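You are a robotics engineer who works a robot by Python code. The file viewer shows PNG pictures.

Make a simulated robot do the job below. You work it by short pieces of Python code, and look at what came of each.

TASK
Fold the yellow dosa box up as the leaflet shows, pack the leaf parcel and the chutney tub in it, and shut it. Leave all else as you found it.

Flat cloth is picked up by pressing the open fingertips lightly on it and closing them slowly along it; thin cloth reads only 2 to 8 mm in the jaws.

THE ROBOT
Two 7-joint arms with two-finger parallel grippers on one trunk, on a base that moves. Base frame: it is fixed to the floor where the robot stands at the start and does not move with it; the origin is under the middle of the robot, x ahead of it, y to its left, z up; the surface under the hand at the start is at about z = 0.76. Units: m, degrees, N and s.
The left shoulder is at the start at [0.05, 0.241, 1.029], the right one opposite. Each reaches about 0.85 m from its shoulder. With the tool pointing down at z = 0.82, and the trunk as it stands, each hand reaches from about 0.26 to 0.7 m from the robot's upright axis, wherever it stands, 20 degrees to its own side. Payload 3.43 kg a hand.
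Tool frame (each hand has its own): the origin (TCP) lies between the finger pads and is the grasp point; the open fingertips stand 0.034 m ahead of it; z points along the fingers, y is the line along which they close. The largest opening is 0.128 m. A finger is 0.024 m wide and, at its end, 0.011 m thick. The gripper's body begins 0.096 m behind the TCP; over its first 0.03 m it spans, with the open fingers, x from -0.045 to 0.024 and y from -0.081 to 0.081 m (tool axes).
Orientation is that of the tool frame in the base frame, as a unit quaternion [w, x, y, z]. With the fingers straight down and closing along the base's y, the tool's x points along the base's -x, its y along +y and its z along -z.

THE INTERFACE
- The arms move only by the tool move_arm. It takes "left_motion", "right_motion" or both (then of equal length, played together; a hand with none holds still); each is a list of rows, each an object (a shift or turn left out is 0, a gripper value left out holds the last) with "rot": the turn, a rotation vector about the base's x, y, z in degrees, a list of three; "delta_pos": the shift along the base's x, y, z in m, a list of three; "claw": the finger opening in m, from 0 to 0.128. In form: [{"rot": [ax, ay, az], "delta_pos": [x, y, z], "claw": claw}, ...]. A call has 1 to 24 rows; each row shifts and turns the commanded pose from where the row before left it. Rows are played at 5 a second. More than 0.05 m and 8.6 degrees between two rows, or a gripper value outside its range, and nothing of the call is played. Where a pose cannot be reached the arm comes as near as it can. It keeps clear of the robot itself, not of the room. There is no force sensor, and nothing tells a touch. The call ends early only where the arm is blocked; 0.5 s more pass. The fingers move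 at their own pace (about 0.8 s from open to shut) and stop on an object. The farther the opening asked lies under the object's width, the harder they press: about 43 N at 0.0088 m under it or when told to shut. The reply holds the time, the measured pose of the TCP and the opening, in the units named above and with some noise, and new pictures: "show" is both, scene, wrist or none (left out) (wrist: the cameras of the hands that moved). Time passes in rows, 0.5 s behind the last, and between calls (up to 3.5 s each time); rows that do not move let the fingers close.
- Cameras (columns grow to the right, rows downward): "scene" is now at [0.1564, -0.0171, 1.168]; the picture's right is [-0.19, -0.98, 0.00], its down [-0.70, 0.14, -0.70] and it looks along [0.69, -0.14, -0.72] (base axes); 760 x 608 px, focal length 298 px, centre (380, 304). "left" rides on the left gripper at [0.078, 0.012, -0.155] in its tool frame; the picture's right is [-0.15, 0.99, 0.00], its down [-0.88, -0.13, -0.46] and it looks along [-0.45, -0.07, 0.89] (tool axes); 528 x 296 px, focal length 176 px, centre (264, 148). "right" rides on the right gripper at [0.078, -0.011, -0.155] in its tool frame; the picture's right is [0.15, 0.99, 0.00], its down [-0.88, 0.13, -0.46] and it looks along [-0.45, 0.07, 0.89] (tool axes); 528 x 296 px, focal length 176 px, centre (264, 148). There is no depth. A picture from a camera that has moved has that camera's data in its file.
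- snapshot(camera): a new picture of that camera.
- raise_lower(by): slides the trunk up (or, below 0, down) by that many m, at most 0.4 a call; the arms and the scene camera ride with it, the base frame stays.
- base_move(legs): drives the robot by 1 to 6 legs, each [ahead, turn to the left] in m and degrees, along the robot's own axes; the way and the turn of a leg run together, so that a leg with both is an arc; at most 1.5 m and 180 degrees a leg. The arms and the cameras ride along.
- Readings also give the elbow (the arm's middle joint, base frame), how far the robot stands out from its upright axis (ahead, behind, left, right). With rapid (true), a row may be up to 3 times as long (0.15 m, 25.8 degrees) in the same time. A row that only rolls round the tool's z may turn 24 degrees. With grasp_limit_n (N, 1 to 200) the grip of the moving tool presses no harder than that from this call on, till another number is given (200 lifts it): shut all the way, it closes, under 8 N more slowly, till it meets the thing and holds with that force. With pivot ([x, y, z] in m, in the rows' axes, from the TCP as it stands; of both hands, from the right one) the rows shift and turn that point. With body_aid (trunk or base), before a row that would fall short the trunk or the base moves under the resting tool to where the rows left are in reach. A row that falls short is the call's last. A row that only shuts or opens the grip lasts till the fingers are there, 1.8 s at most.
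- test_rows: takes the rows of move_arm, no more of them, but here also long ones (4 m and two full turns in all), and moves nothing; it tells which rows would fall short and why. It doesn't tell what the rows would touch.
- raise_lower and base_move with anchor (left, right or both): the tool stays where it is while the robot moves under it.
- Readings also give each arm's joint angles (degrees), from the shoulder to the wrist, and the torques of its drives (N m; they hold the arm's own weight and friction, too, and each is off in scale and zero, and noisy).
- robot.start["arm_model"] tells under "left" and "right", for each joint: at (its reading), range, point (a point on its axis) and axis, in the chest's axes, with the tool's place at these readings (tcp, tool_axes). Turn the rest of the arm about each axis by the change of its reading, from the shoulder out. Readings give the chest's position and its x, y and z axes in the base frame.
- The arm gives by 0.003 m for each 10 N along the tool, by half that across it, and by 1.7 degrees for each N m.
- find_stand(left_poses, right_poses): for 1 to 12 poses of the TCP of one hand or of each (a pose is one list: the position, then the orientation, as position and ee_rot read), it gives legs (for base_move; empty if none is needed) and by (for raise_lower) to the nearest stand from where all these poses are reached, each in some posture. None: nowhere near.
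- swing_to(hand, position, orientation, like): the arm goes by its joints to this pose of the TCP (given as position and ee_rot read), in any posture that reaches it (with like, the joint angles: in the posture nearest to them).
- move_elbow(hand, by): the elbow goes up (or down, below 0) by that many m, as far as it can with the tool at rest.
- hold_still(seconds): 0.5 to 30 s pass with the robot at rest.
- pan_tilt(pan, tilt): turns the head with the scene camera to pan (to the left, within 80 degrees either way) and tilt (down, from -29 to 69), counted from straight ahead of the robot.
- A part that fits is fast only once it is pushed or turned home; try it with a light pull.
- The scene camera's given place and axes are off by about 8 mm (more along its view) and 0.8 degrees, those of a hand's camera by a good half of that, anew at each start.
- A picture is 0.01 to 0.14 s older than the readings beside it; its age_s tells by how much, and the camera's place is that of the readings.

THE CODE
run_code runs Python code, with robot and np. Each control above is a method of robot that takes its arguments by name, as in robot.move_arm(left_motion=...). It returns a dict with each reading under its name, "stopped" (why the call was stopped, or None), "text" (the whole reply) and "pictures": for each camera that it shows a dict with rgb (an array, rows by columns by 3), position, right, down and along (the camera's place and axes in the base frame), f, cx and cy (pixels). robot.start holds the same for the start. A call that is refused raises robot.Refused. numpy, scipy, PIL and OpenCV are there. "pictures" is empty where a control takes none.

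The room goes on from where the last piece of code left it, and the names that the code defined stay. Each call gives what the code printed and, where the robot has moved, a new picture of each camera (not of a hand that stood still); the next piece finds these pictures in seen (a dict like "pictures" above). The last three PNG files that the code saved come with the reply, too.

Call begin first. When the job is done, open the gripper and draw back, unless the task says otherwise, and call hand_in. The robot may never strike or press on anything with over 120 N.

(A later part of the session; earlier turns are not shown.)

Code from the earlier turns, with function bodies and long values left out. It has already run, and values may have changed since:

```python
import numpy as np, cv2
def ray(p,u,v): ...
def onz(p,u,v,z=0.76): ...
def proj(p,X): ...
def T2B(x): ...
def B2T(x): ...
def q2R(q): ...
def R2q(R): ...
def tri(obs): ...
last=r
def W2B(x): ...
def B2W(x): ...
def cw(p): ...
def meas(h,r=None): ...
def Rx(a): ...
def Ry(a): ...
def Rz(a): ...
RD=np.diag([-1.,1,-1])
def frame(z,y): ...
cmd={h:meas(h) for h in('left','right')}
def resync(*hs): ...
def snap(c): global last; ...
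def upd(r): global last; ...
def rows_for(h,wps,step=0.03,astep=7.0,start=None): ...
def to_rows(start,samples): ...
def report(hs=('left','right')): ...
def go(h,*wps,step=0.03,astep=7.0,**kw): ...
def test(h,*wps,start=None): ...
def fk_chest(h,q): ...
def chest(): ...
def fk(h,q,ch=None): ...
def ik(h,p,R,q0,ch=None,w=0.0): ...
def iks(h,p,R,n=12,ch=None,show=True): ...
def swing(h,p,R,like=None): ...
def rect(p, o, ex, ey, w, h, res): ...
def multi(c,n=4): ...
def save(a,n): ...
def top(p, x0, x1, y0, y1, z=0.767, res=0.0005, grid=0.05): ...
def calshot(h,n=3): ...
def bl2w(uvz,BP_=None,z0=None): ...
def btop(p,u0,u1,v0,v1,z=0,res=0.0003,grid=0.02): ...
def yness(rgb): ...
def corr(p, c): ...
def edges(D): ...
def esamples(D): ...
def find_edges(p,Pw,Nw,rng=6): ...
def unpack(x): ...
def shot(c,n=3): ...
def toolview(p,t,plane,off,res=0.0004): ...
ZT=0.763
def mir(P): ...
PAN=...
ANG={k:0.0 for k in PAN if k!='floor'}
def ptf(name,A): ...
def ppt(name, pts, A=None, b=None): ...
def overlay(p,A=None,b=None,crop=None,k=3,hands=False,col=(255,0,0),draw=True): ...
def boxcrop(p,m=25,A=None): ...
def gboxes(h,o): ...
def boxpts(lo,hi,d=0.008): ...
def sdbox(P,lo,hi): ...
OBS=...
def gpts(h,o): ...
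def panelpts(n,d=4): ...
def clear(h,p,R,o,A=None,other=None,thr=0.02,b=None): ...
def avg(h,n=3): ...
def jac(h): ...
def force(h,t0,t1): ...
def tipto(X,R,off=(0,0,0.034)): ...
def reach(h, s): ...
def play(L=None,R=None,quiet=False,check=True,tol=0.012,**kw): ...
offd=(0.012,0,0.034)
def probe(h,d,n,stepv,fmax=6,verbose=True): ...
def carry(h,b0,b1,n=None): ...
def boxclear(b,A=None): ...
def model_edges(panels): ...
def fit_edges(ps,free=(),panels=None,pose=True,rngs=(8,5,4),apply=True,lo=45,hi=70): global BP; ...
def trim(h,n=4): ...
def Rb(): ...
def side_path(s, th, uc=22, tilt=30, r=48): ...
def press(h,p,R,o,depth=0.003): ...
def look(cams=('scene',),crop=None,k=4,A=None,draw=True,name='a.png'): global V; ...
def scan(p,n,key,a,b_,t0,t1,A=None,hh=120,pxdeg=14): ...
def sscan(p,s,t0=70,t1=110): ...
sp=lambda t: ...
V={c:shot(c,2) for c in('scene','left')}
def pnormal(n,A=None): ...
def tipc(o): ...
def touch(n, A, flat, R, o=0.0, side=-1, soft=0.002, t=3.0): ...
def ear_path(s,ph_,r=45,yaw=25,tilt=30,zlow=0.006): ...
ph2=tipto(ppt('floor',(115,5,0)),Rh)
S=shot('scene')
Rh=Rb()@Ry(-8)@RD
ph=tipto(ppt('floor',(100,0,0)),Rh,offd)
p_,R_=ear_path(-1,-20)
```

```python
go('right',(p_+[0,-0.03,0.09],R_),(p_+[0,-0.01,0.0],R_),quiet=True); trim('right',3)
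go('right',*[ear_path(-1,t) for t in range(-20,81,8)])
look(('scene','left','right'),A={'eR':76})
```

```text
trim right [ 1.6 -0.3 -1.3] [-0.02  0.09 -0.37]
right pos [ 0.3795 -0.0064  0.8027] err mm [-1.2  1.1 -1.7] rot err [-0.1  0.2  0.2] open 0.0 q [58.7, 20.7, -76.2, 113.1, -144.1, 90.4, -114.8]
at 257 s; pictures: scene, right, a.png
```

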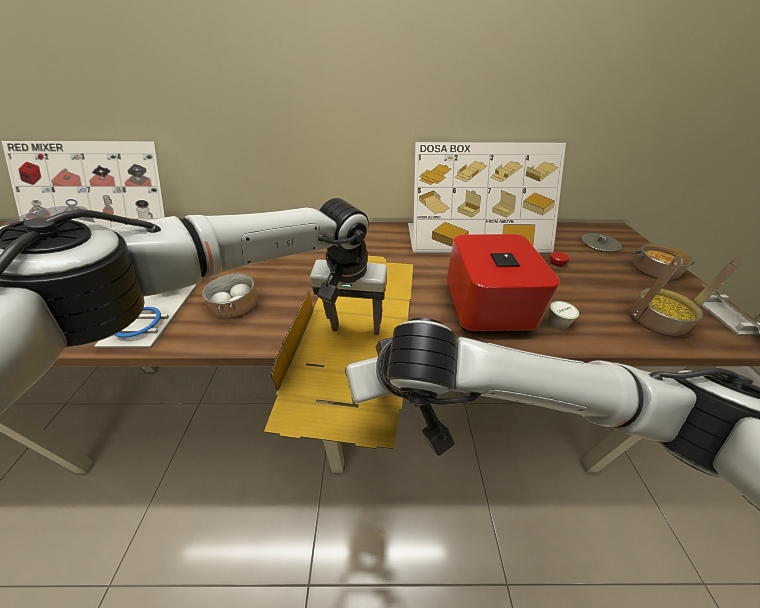

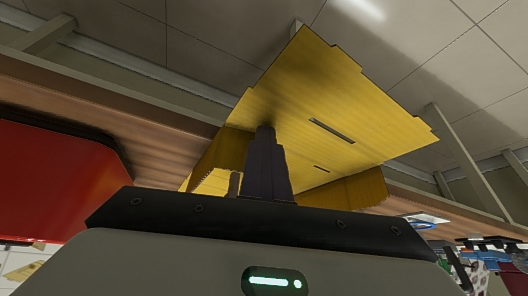

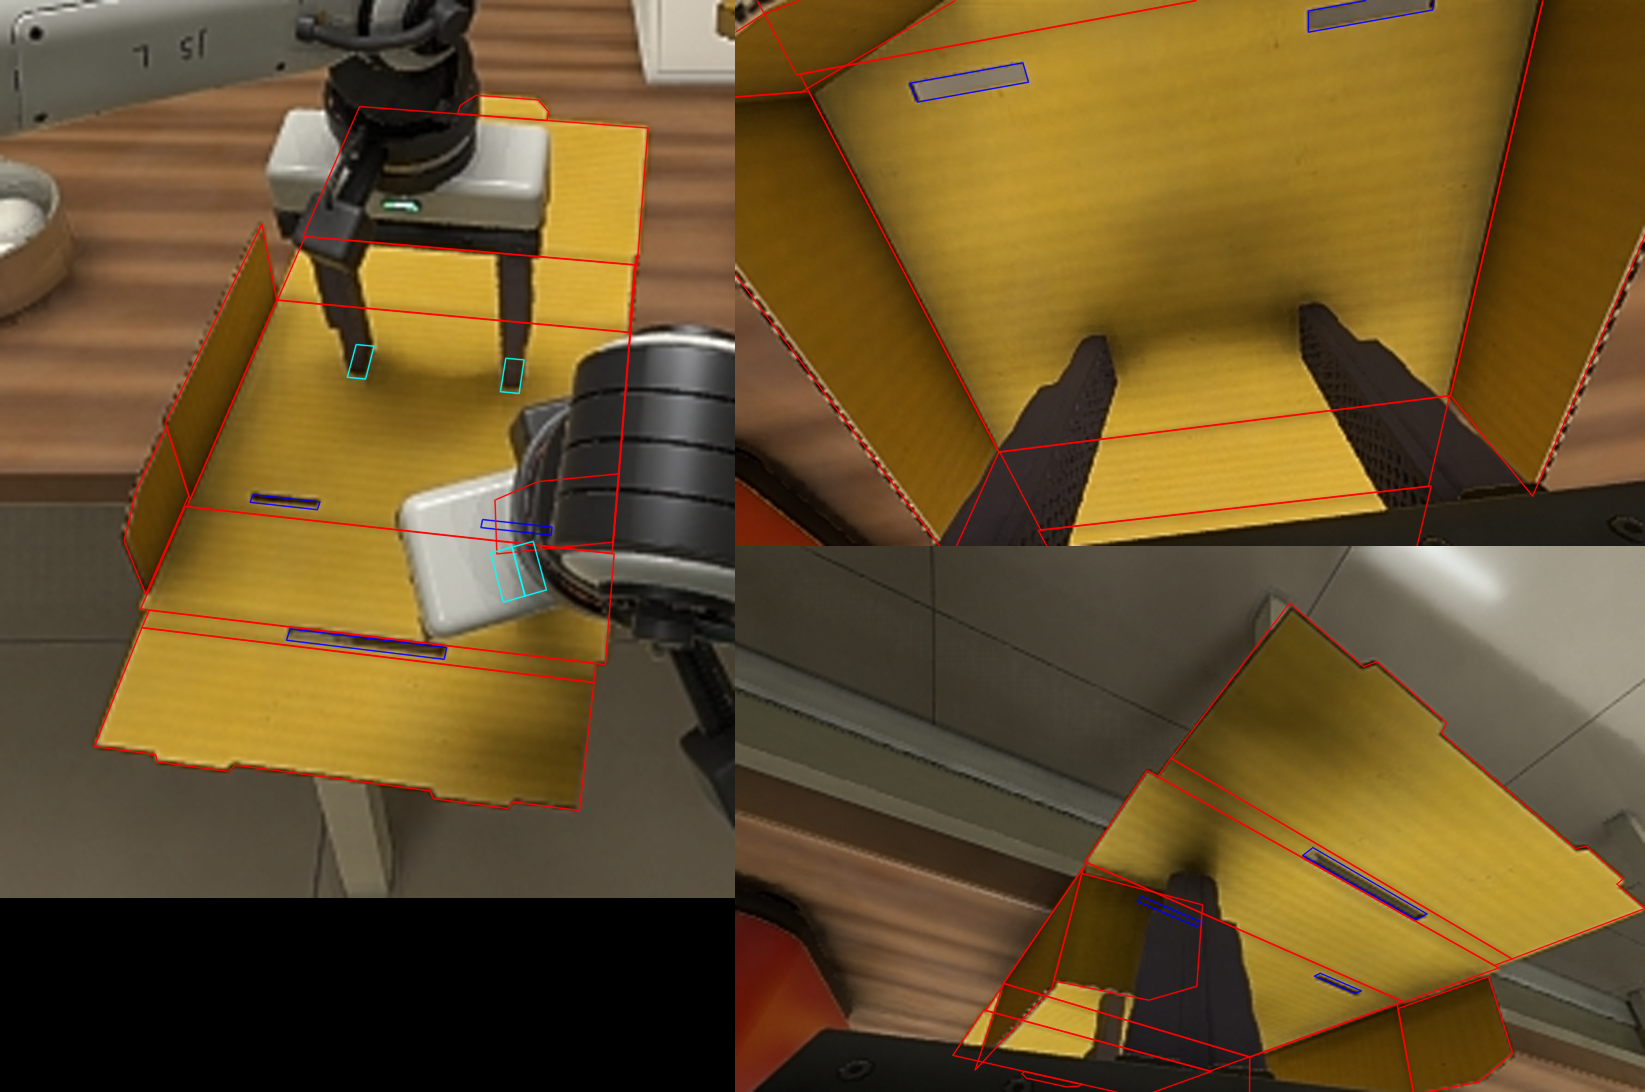

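```python
def escan(p,s,t0=65,t1=115,A=None,edge='top'):
    n='eL' if s>0 else 'eR'
    return scan(p,n,n,(-57.4,s*118),(-57.4,s*158),t0,t1,A,hh=70) if edge=='end' else scan(p,n,n,(-15,s*171),(-37,s*171),t0,t1,A,hh=70)
go('right',*[ear_path(-1,t) for t in list(range(84,131,6))+[131]],quiet=True)
Vb=shot('left',2); save(overlay(Vb,{'eR':130},crop=(60,0,330,130),k=4),'b.png')
go('right',*[ear_path(-1,t) for t in range(120,39,-10)],quiet=True)
go('right',(cmd['right'][0]+Rb()@[-0.02,-0.07,0.06],None),quiet=True)
ANG['eR']=88; look(('scene','left','right'))
save(np.vstack([escan(V['left'],-1,edge='end'),escan(V['right'],-1,edge='end'),escan(V['scene'],-1),escan(V['right'],-1)]),'c.png')
```

```text
at 263 s; pictures: scene, right, b.png, a.png, c.png
```

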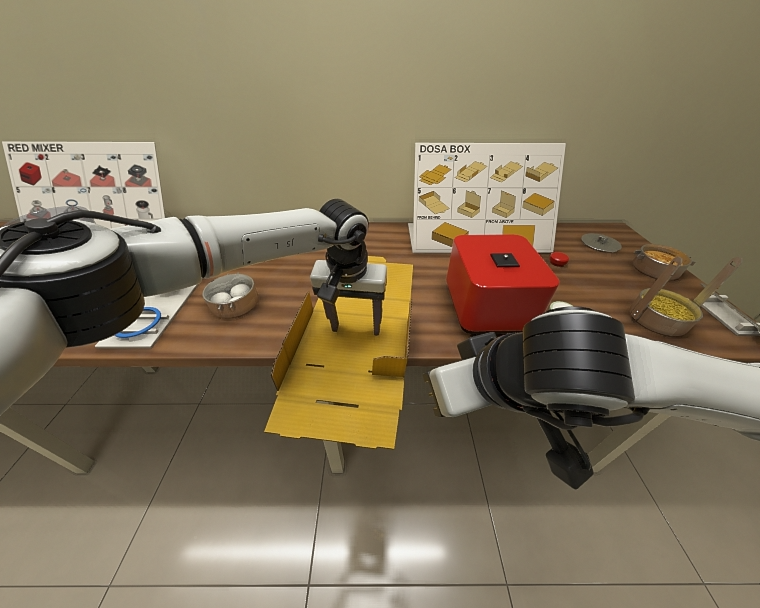

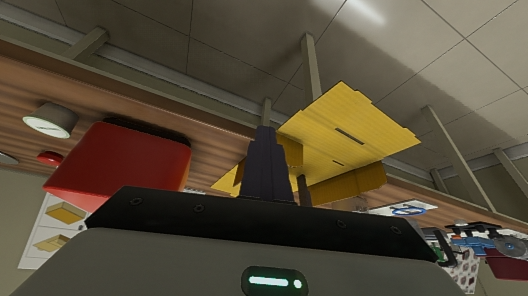

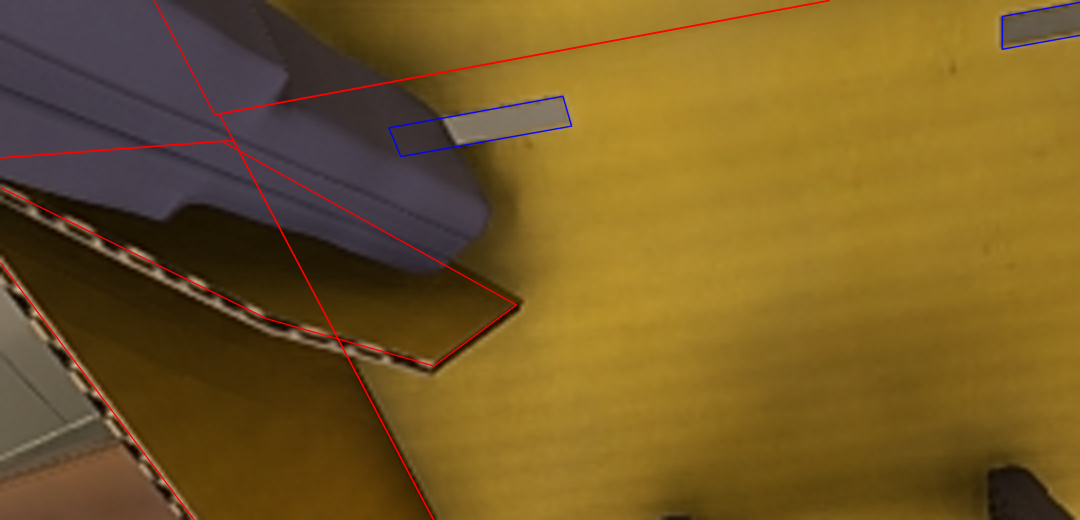

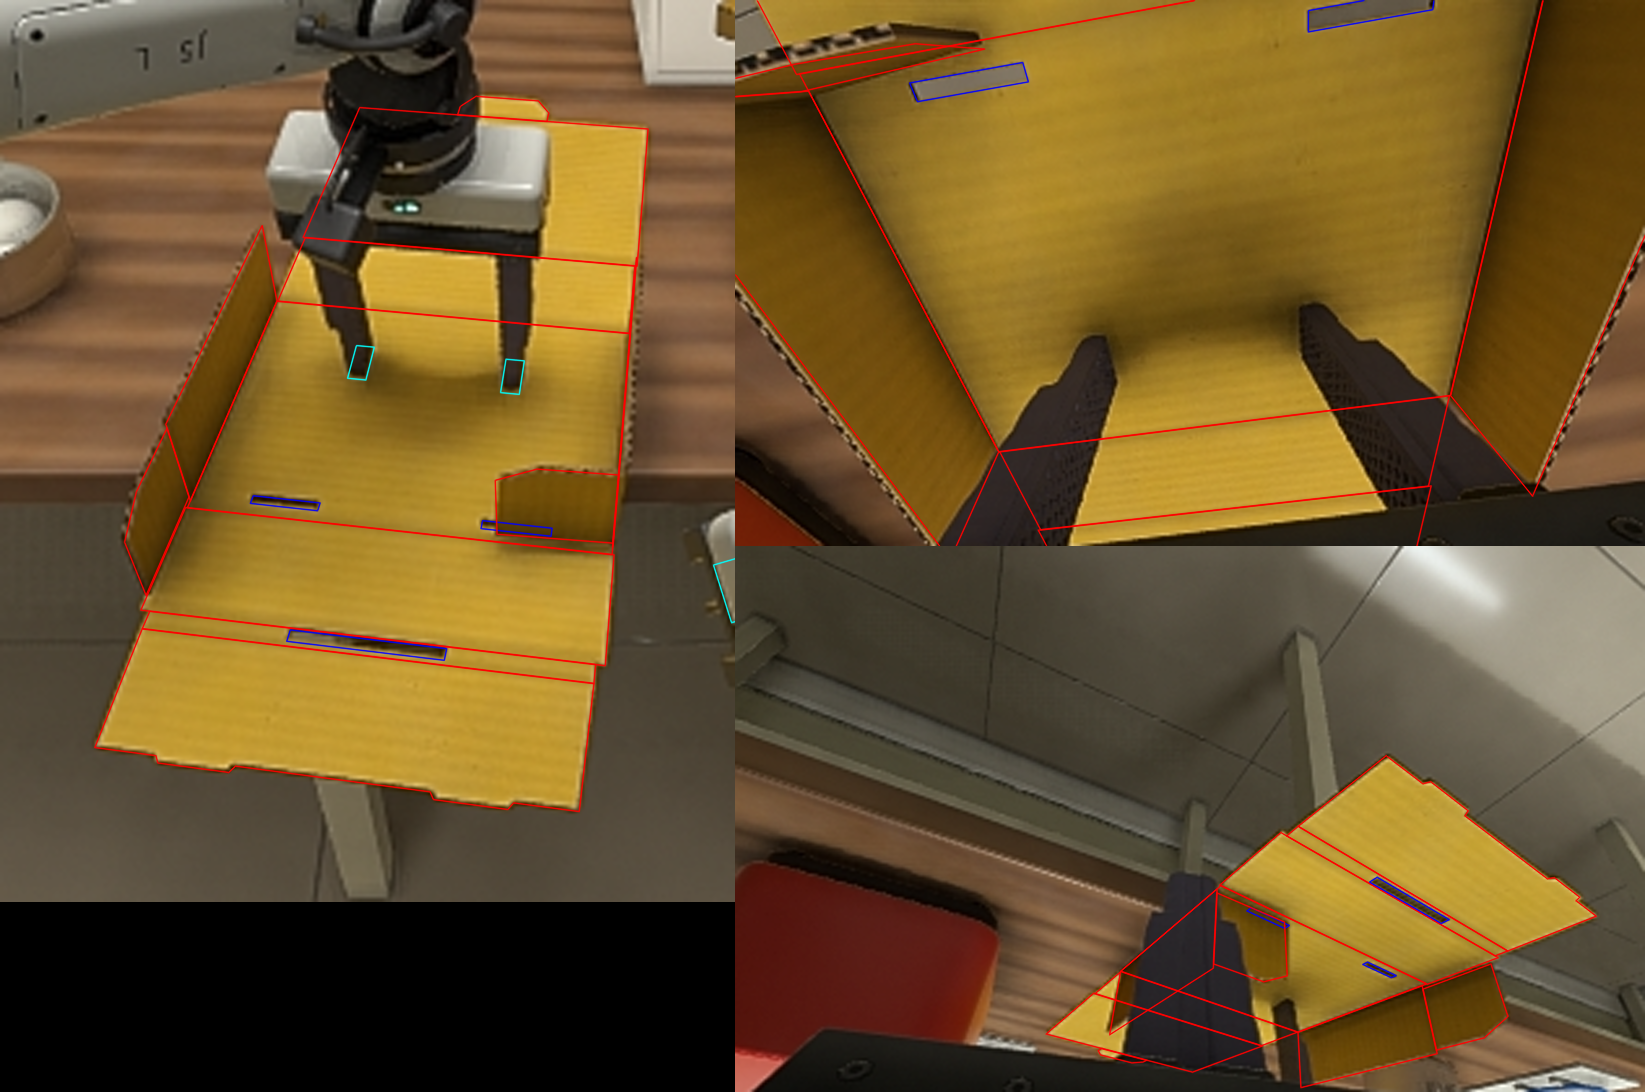

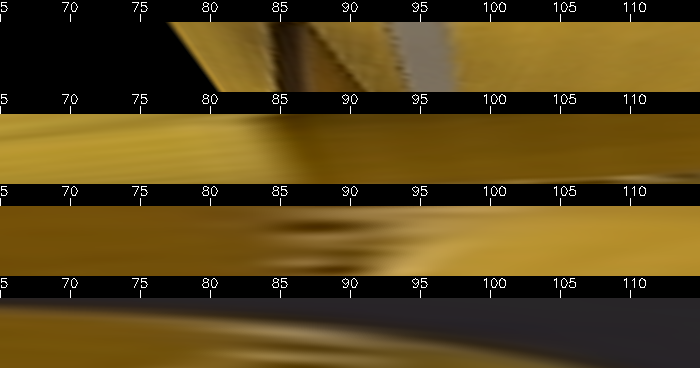

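```python
ANG['eR']=87
go('left',(cmd['left'][0]+[0,0,0.11],None),([0.42,0.27,0.93],RD,0.0),quiet=True)
Rh=Rb()@Rz(30)@Ry(-15)@RD; ph=tipto(ppt('floor',(95,0,0)),Rh,offd)
print(clear('right',ph,Rh,0.08))
for t in(-20,0,60,110,135):
    p_,R_=ear_path(1,t); print(t,p_,clear('left',p_,R_,0.0,{'eL':max(t,0)},other=(ph,Rh,0.08)))
go('right',(cmd['right'][0]+[0,0,0.06],None),(ph+[0,0,0.12],Rh,0.08),quiet=True)
tR0=press('right',ph,Rh,0.08,0.005); report()
p_,R_=ear_path(1,-20)
test('left',(p_+[0,0.03,0.09],R_),(p_+[0,0.01,0.0],R_),(p_,R_),*[ear_path(1,t) for t in(0,45,90,135)])
```

```text
[(0.1, 'f+tip', 'floor'), (2.0, 'f+tip', 'table')]
-20 [0.399  0.2158 0.8044] []
0 [0.3874 0.2039 0.8044] [(2.1, 'f-tip', 'eL'), (11.1, 'f-tip', 'front')]
60 [0.3955 0.1563 0.8044] [(3.1, 'f-tip', 'eL'), (6.0, 'f+tip', 'front')]
110 [0.4268 0.1337 0.8044] [(1.8, 'f+tip', 'eL'), (6.0, 'f+tip', 'floor'), (6.0, 'f-tip', 'front')]
135 [0.4452 0.139  0.8044] [(2.3, 'f+tip', 'eL'), (6.0, 'f+tip', 'floor'), (10.2, 'f+tip', 'table'), (10.3, 'f-tip', 'front'), (37.1, 'other', 'body')]
trim right [-1.4 -0.3 -1.1] [-0.01  0.11 -0.  ]
press force [ 1.5  2.6 -8.4] z err -1.4
left pos [0.4199 0.2699 0.9308] err mm [-0.1 -0.1  0.8] rot err [ 0.2 -0.1  0.1] open 0.0 q [106.9, 48.6, -102.1, 92.4, -79.0, 90.3, -137.1]
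right pos [0.526  0.0501 0.7975] err mm [-0.7  0.2  3.6] rot err [-0.  -0.2  0.2] open 0.0802 q [73.9, -4.8, -74.1, 50.1, -120.9, 79.3, -149.9]
every row is in reach
at 276 s; pictures: scene, right, left
```

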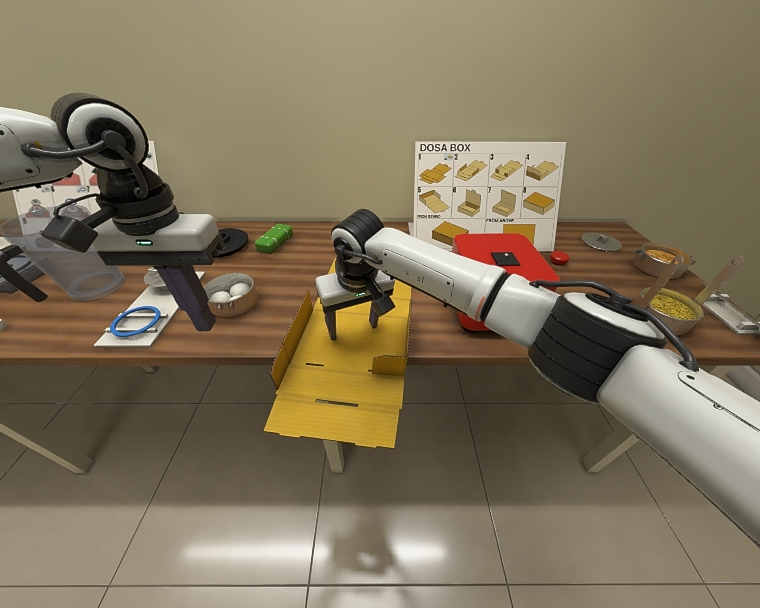

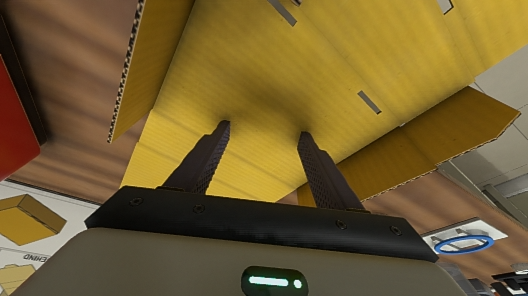

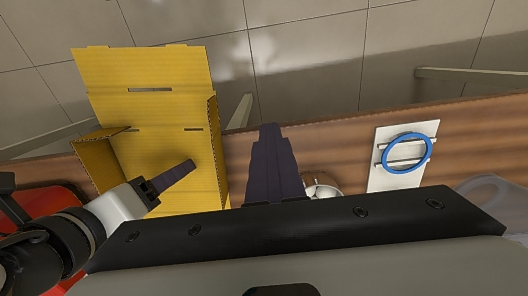

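```python
go('left',(p_+[0,0.03,0.09],R_),(p_+[0,0.01,0.0],R_),quiet=True); trim('left',3)
go('left',*[ear_path(1,t) for t in list(range(-20,81,8))+list(range(84,131,6))+[131]])
Vb=shot('right',2); save(overlay(Vb,{'eL':130},crop=(280,30,528,200),k=4),'b.png')
go('left',*[ear_path(1,t) for t in range(120,39,-10)],quiet=True)
go('left',(cmd['left'][0]+Rb()@[-0.02,0.07,0.06],None),quiet=True)
ANG['eL']=87; look(('scene','left','right'))
save(np.vstack([escan(V['right'],1,edge='end'),escan(V['right'],1),sscan(V['right'],1,65,115),sscan(V['scene'],1,65,115),sscan(V['right'],-1,65,115)]),'c.png')
```

```text
trim left [-1.5  0.6  0.9] [ 0.02 -0.    0.24]
left pos [0.4438 0.1356 0.8044] err mm [ 1.5 -2.1 -0. ] rot err [ 0.  -0.1 -0.3] open 0.0 q [88.9, 47.2, -105.4, 110.2, -116.2, 50.5, -139.5]
at 289 s; pictures: scene, left, b.png, a.png, c.png
```

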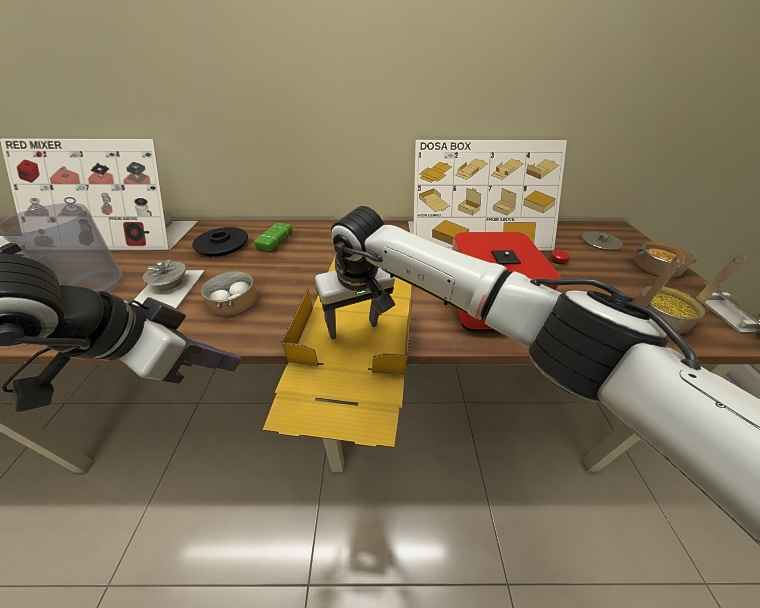

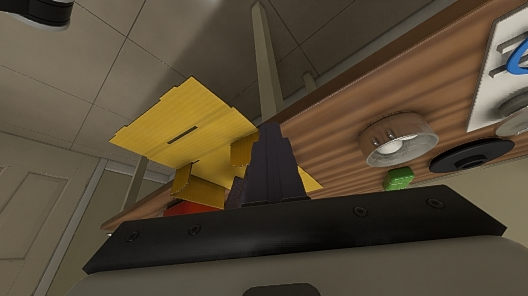

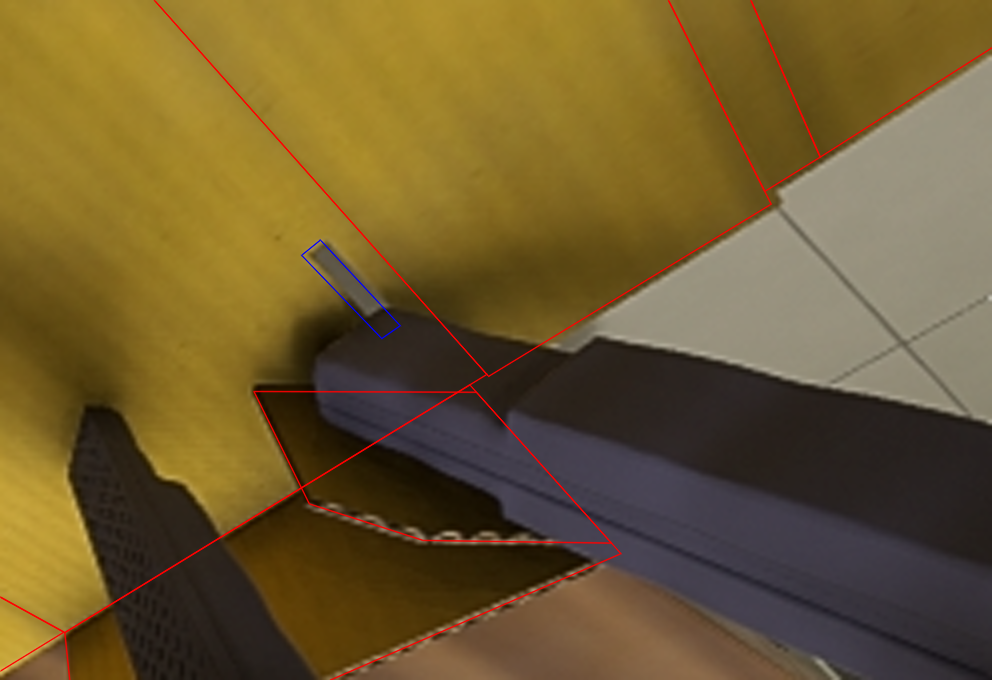

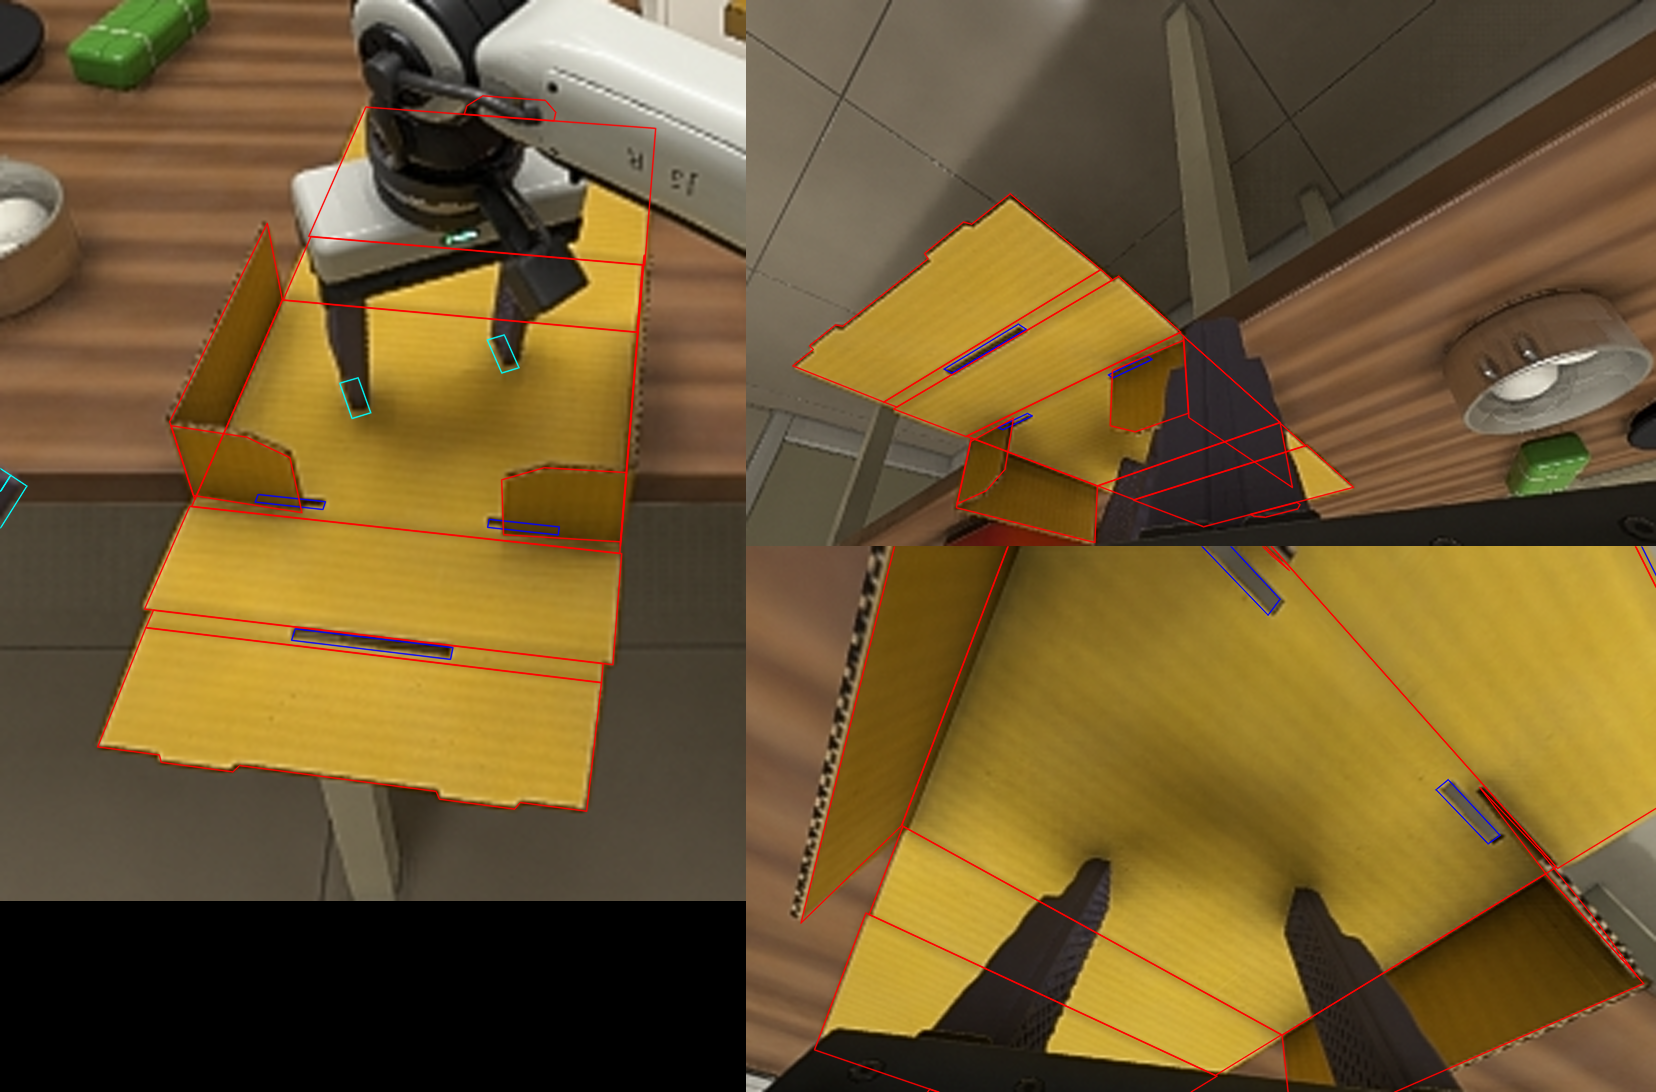

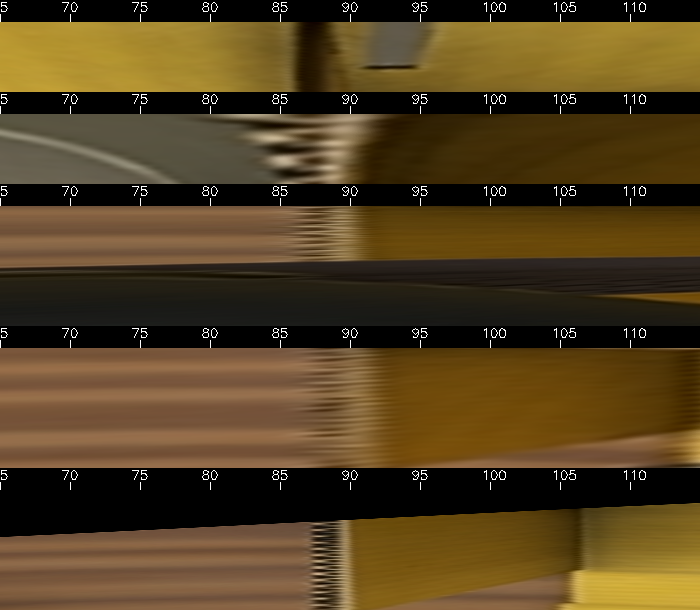

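```python
ZT=0.7615; ZF=0.763; OBS['table']=([0.463,-1,0.72],[1.06,2,0.760]); ANG['eL']=88
def fingerpts(o,d=0.002):
    B=gboxes('left',o); return np.vstack([boxpts(*B[k],d) for k in B if k[0]=='f'])
FP0=fingerpts(0.0)
def slide_touch(n,A,p,R,FP=None,side=-1,gap=0.0):
    # shift p along the panel normal till the fingers just touch the panel's outer (side=-1) face
    FP=FP0 if FP is None else FP; A2={**ANG,**A}; Rp,tp=ptf(n,A2); Rw=Rb()@Rp; tw=bl2w(tp)
    X=((FP@R.T+p)-tw)@Rw*1000; P=np.array(PAN[n][3]); lo,hi=P.min(0),P.max(0)
    m=((X[:,:2]>=lo)&(X[:,:2]<=hi)).all(1); d=(-side*X[m,2]).max()+1.5+gap*1000
    return p+side*Rw[:,2]*d/1000
def front_path(th,r=43,tilt=25,past=0.045):
    R=Rb()@Rx(-(90-tilt))@RD; c=ppt('front',(-2.5-r,113,-14),{'front':th}); p=c+R[:,2]*(past-0.034)
    return slide_touch('front',{'front':th},p,R),R
for t in(-12,0,30,60,75,88):
    p_,R_=front_path(t); print(t,p_,clear('left',p_,R_,0.0,{'front':max(t,0)},other=(*cmd['right'],0.08)))
for t in (60,75,90): print(t,clear('right',*cmd['right'],0.08,{'front':t},thr=0.05))
p_,R_=front_path(-12)
test('left',(p_+Rb()@[0,0.09,0.06],R_),(p_+Rb()@[0,0.06,0.0],R_),(p_,R_),*[front_path(t) for t in(0,45,88)])
```

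```text
-12 [0.4042 0.1692 0.7271] [(-4.1, 'wrist', 'table'), (11.0, 'f-up', 'front')]
0 [0.3989 0.1699 0.7379] [(1.2, 'f-up', 'front'), (2.5, 'wrist', 'table'), (5.9, 'f-up', 'spine')]
30 [0.3931 0.1707 0.7583] [(1.4, 'f-up', 'front'), (17.5, 'conn', 'table')]
60 [0.4017 0.1695 0.7833] [(1.5, 'f-up', 'front'), (9.8, 'f-up', 'spine'), (18.4, 'body', 'table')]
75 [0.4127 0.168  0.7936] [(1.5, 'f-up', 'front'), (6.0, 'f-up', 'spine'), (12.4, 'body', 'table')]
88 [0.425  0.1663 0.7993] [(1.5, 'f-up', 'front'), (3.1, 'f-up', 'spine'), (7.6, 'f-tip', 'eL'), (8.1, 'f-up', 'sL'), (11.3, 'f-up', 'flap'), (14.6, 'body', 'table')]
60 [(-2.6, 'f-tip', 'floor'), (-2.0, 'f+tip', 'table'), (17.6, 'f-tip', 'back'), (28.0, 'f+tip', 'leg')]
75 [(-2.6, 'f-tip', 'floor'), (-2.0, 'f+tip', 'table'), (17.6, 'f-tip', 'back'), (23.6, 'cam', 'flap'), (28.0, 'f+tip', 'leg')]
90 [(-2.6, 'f-tip', 'floor'), (-2.0, 'f+tip', 'table'), (17.6, 'f-tip', 'back'), (19.6, 'body', 'flap'), (28.0, 'f+tip', 'leg')]
left hand would fall short: row 1, 2, 3, 4, 5, 6 (row 1: joint 7 at its end (1 is at the shoulder); short by 0.064 m and 51.0 degrees; another posture of the arm reaches the last pose; with body_aid the robot looks for a place from which the rows are in reach)
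at 289 s; pictures: scene
```

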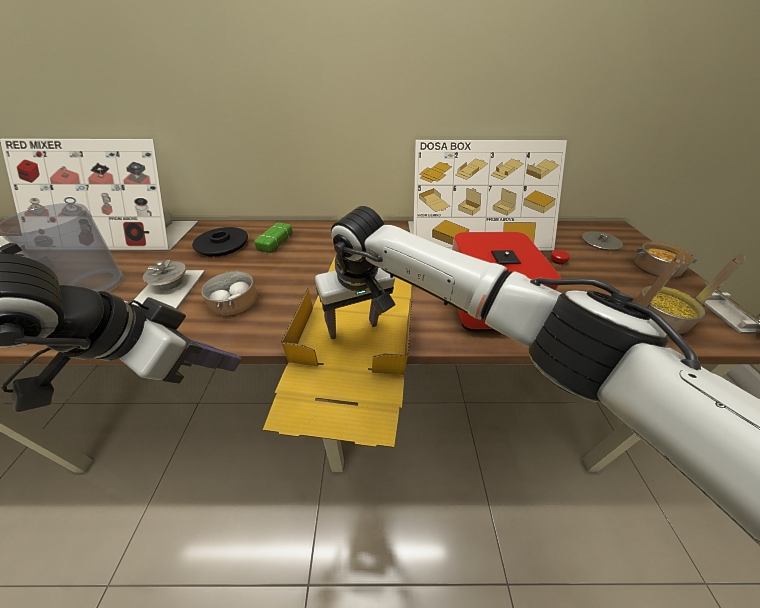

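```python
def front_path(th,r=42,tilt=33,past=0.03,yaw=35):
    R=Rb()@Rz(yaw)@Rx(-(90-tilt))@RD; c=ppt('front',(-2.5-r,113,-14),{'front':th}); p=c+R[:,2]*(past-0.034)
    return slide_touch('front',{'front':th},p,R),R
for t in(-12,0,30,60,75,88):
    p_,R_=front_path(t); print(t,p_,clear('left',p_,R_,0.0,{'front':max(t,0)},other=(*cmd['right'],0.08)))
p_,R_=front_path(-12)
test('left',(p_+Rb()@[-0.03,0.07,0.08],R_),(p_+Rb()@[-0.02,0.05,0.0],R_),(p_,R_),*[front_path(t) for t in(0,45,88)])
```

```text
-12 [0.4065 0.1817 0.7271] [(9.1, 'f-up', 'front')]
0 [0.3997 0.1826 0.7379] [(0.9, 'f-up', 'front'), (5.4, 'f-up', 'spine')]
30 [0.3971 0.183  0.7704] [(1.2, 'f-up', 'front'), (3.7, 'f-up', 'spine'), (5.7, 'f-up', 'flap')]
60 [0.4017 0.1823 0.7891] [(1.9, 'f-tip', 'front')]
75 [0.4053 0.1818 0.7974] [(1.8, 'f-tip', 'front')]
88 [0.4112 0.181  0.8046] [(1.8, 'f-tip', 'front'), (7.0, 'f-tip', 'eL')]
every row is in reach
at 289 s; pictures: scene
```

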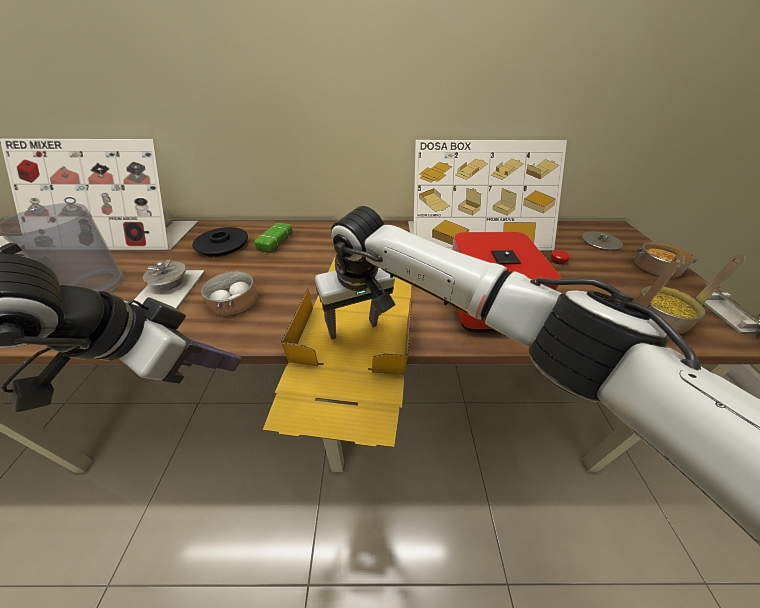

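```python
fp=lambda t: front_path(t,r=44,past=0.04)
go('right',(cmd['right'][0]+[0,0,-0.0012],None),check=False,quiet=True); t1,_=avg('right',2); print(force('right',tR0,t1))
p_,R_=fp(-12)
go('left',(p_+Rb()@[-0.03,0.08,0.08],R_),(p_+Rb()@[-0.025,0.06,0.0],R_),quiet=True); trim('left',3)
go('left',(p_,R_),*[fp(t) for t in range(-5,56,5)])
look(('scene','left','right'),A={'front':55})
```

```text
[ 1.235   0.8356 -9.7871]
trim left [-0.   1.5 -0.3] [-0.07 -0.12 -0.05]
left pos [0.4027 0.1748 0.7831] err mm [-0.5 -0.4  0.8] rot err [-0.3 -0.   0.1] open 0.0 q [39.5, 65.8, -63.2, 105.6, -68.3, 29.0, -145.8]
at 300 s; pictures: scene, left, a.png
```

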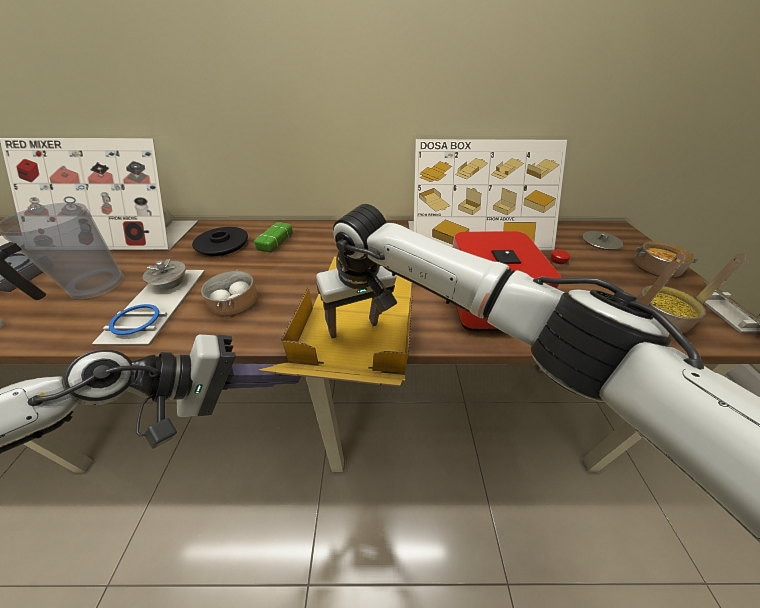

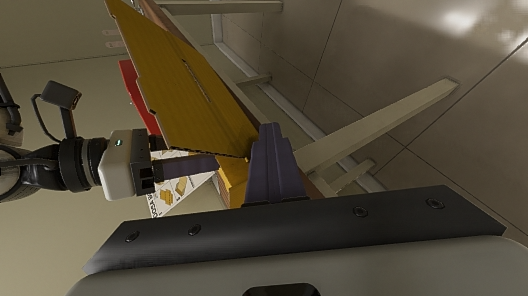

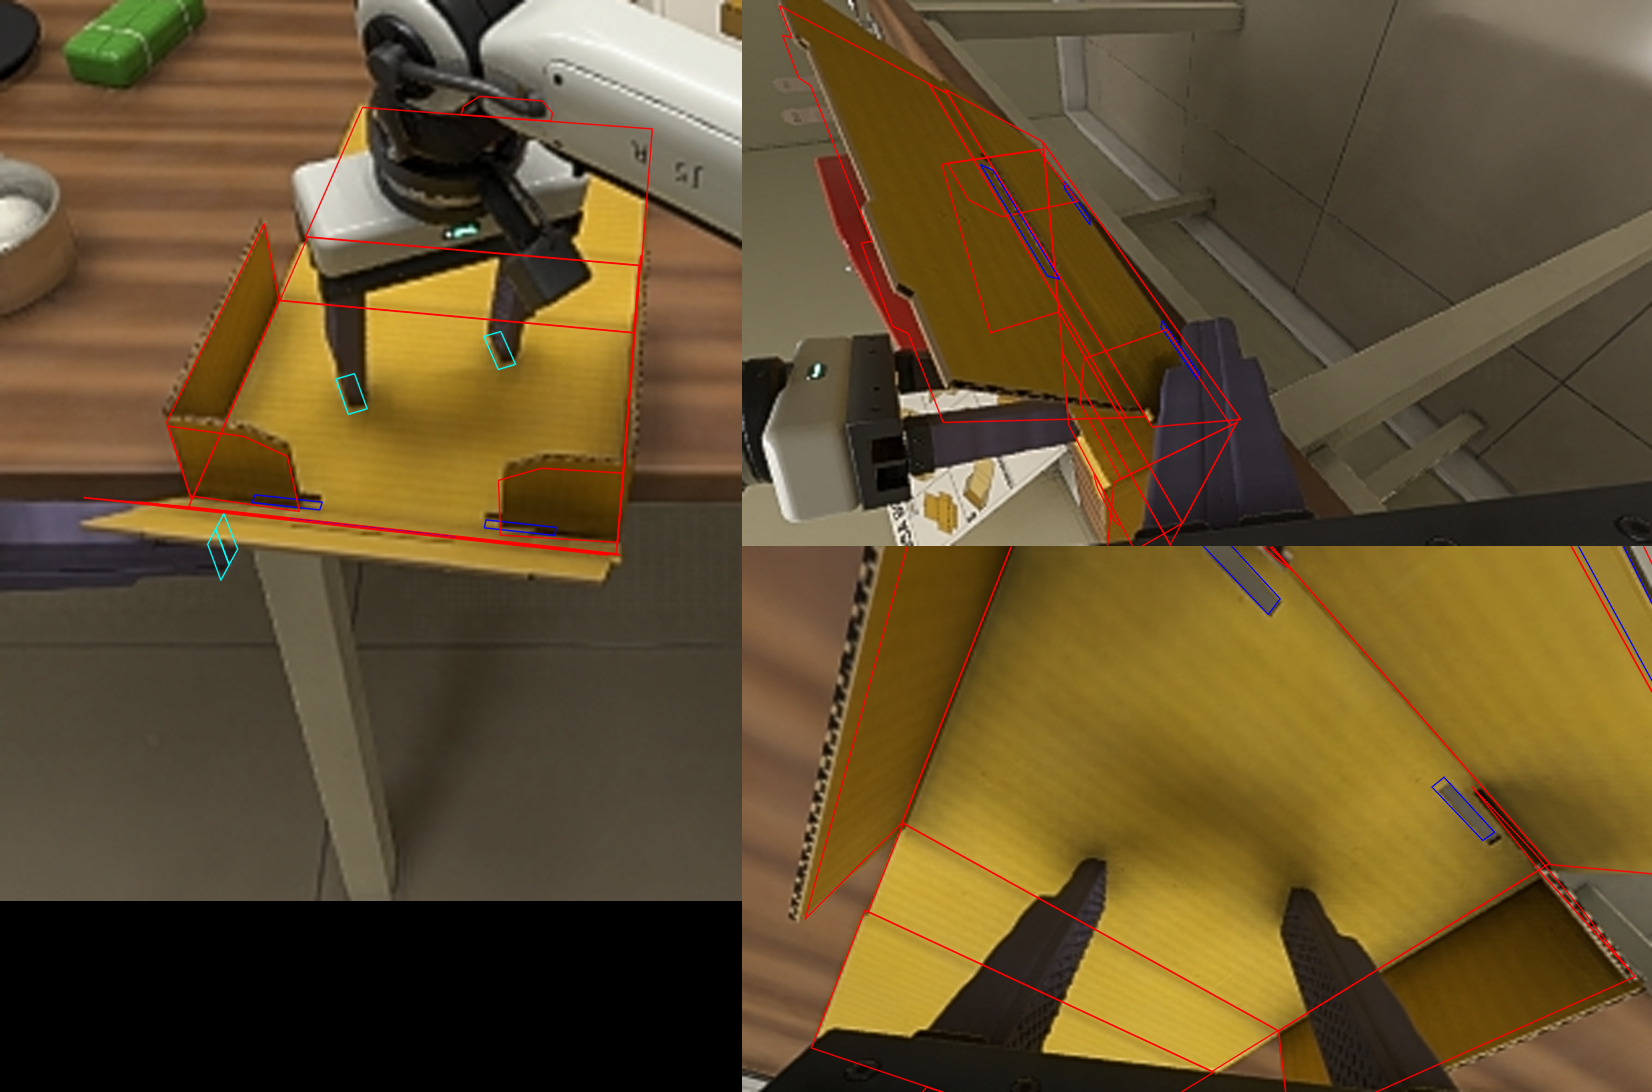

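```python
go('left',*[fp(t) for t in list(range(60,86,5))+[88,90]])
look(('scene','left','right'),A={'front':88})
```

```text
left pos [0.4085 0.1744 0.7996] err mm [-3.   0.3 -2.6] rot err [ 0.5  1.  -0.2] open 0.0 q [42.9, 65.9, -63.4, 106.0, -70.5, 32.2, -140.9]
at 302 s; pictures: scene, right, left, a.png
```

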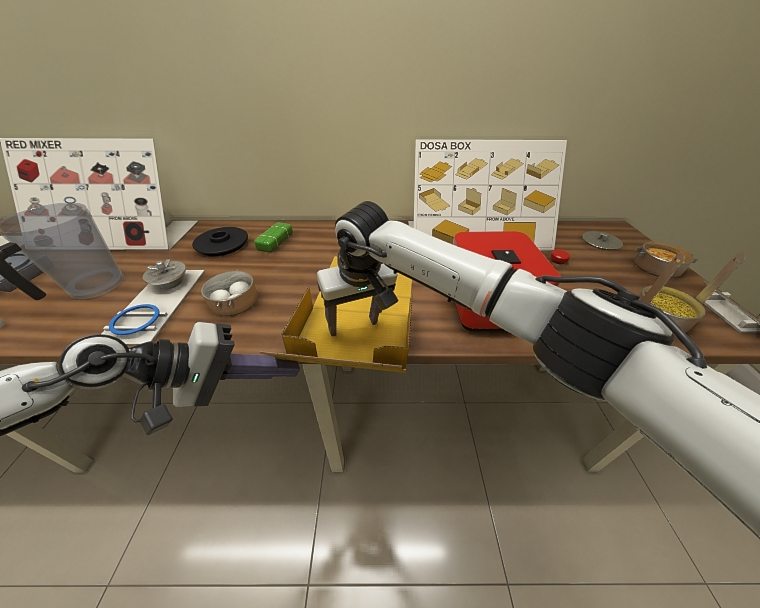

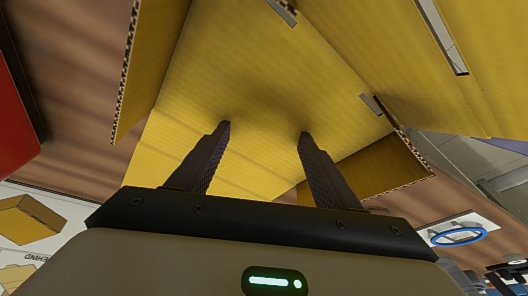

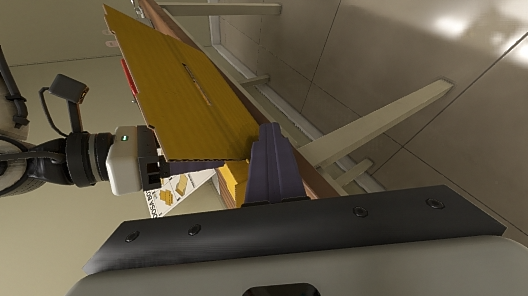

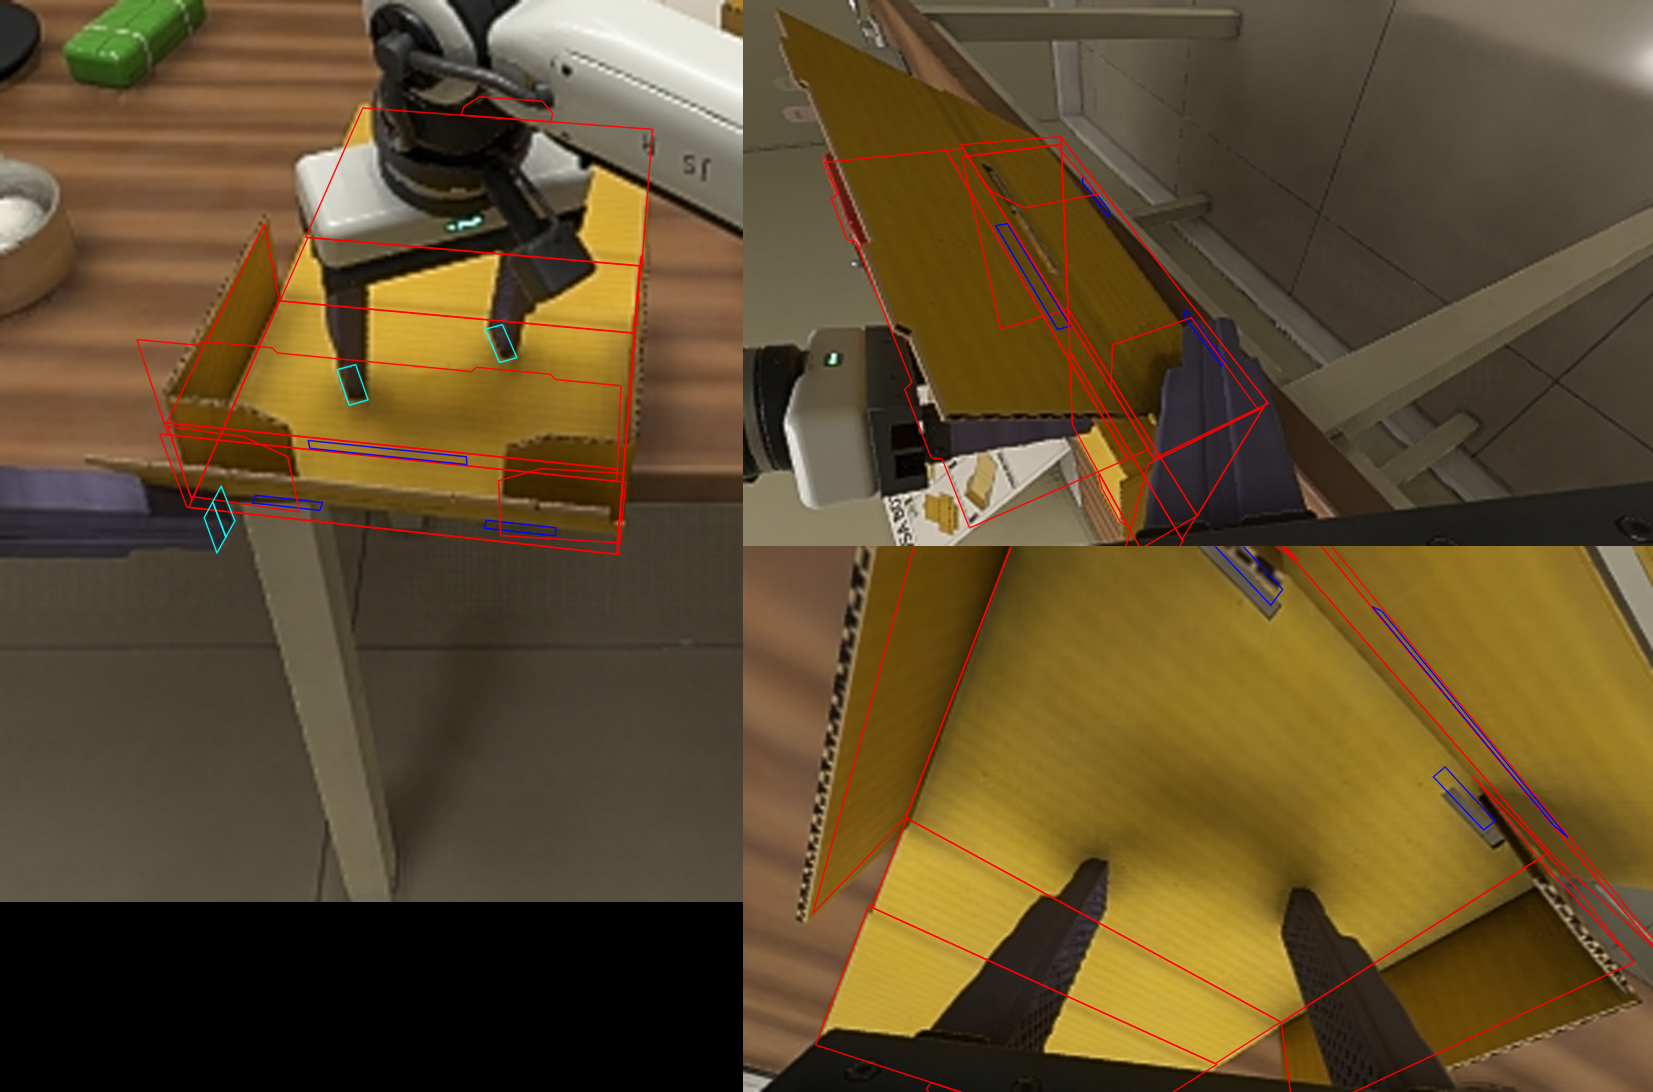

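```python
report(); t1=np.array(last['right_joint torques']); print(force('right',tR0,t1))
go('left',*[fp(t) for t in (80,70,60,50,40,30,15,0,-10)])
report(); t1,_=avg('right',2); print(force('right',tR0,t1))
ANG['front']=25
look(('scene','left','right'))
```

```text
left pos [0.4085 0.1744 0.7996] err mm [-3.   0.3 -2.6] rot err [ 0.5  1.  -0.2] open 0.0 q [42.9, 65.9, -63.4, 106.0, -70.5, 32.2, -140.9]
right pos [0.5284 0.0487 0.8043] err mm [ 1.6 -1.1 11.6] rot err [ 1.3 -0.2  0.1] open 0.0799 q [74.5, -3.9, -73.0, 51.1, -120.0, 79.7, -150.1]
[ -0.5662   4.6171 -19.2303]
left pos [0.407  0.1729 0.7248] err mm [-0.1 -1.8  1.9] rot err [-0.   0.1  0. ] open 0.0 q [33.2, 59.6, -61.6, 97.1, -65.5, 28.4, -156.0]
left pos [0.407  0.1729 0.7248] err mm [-0.1 -1.8  1.9] rot err [-0.   0.1  0. ] open 0.0 q [33.2, 59.6, -61.6, 97.1, -65.5, 28.4, -156.0]
right pos [0.5276 0.0494 0.7981] err mm [ 0.9 -0.5  5.4] rot err [ 0.1 -0.5  0.2] open 0.0801 q [74.3, -4.5, -73.9, 50.6, -120.8, 79.6, -149.8]
[-1.2527  1.7501 -9.7613]
at 305 s; pictures: scene, right, left, a.png
```

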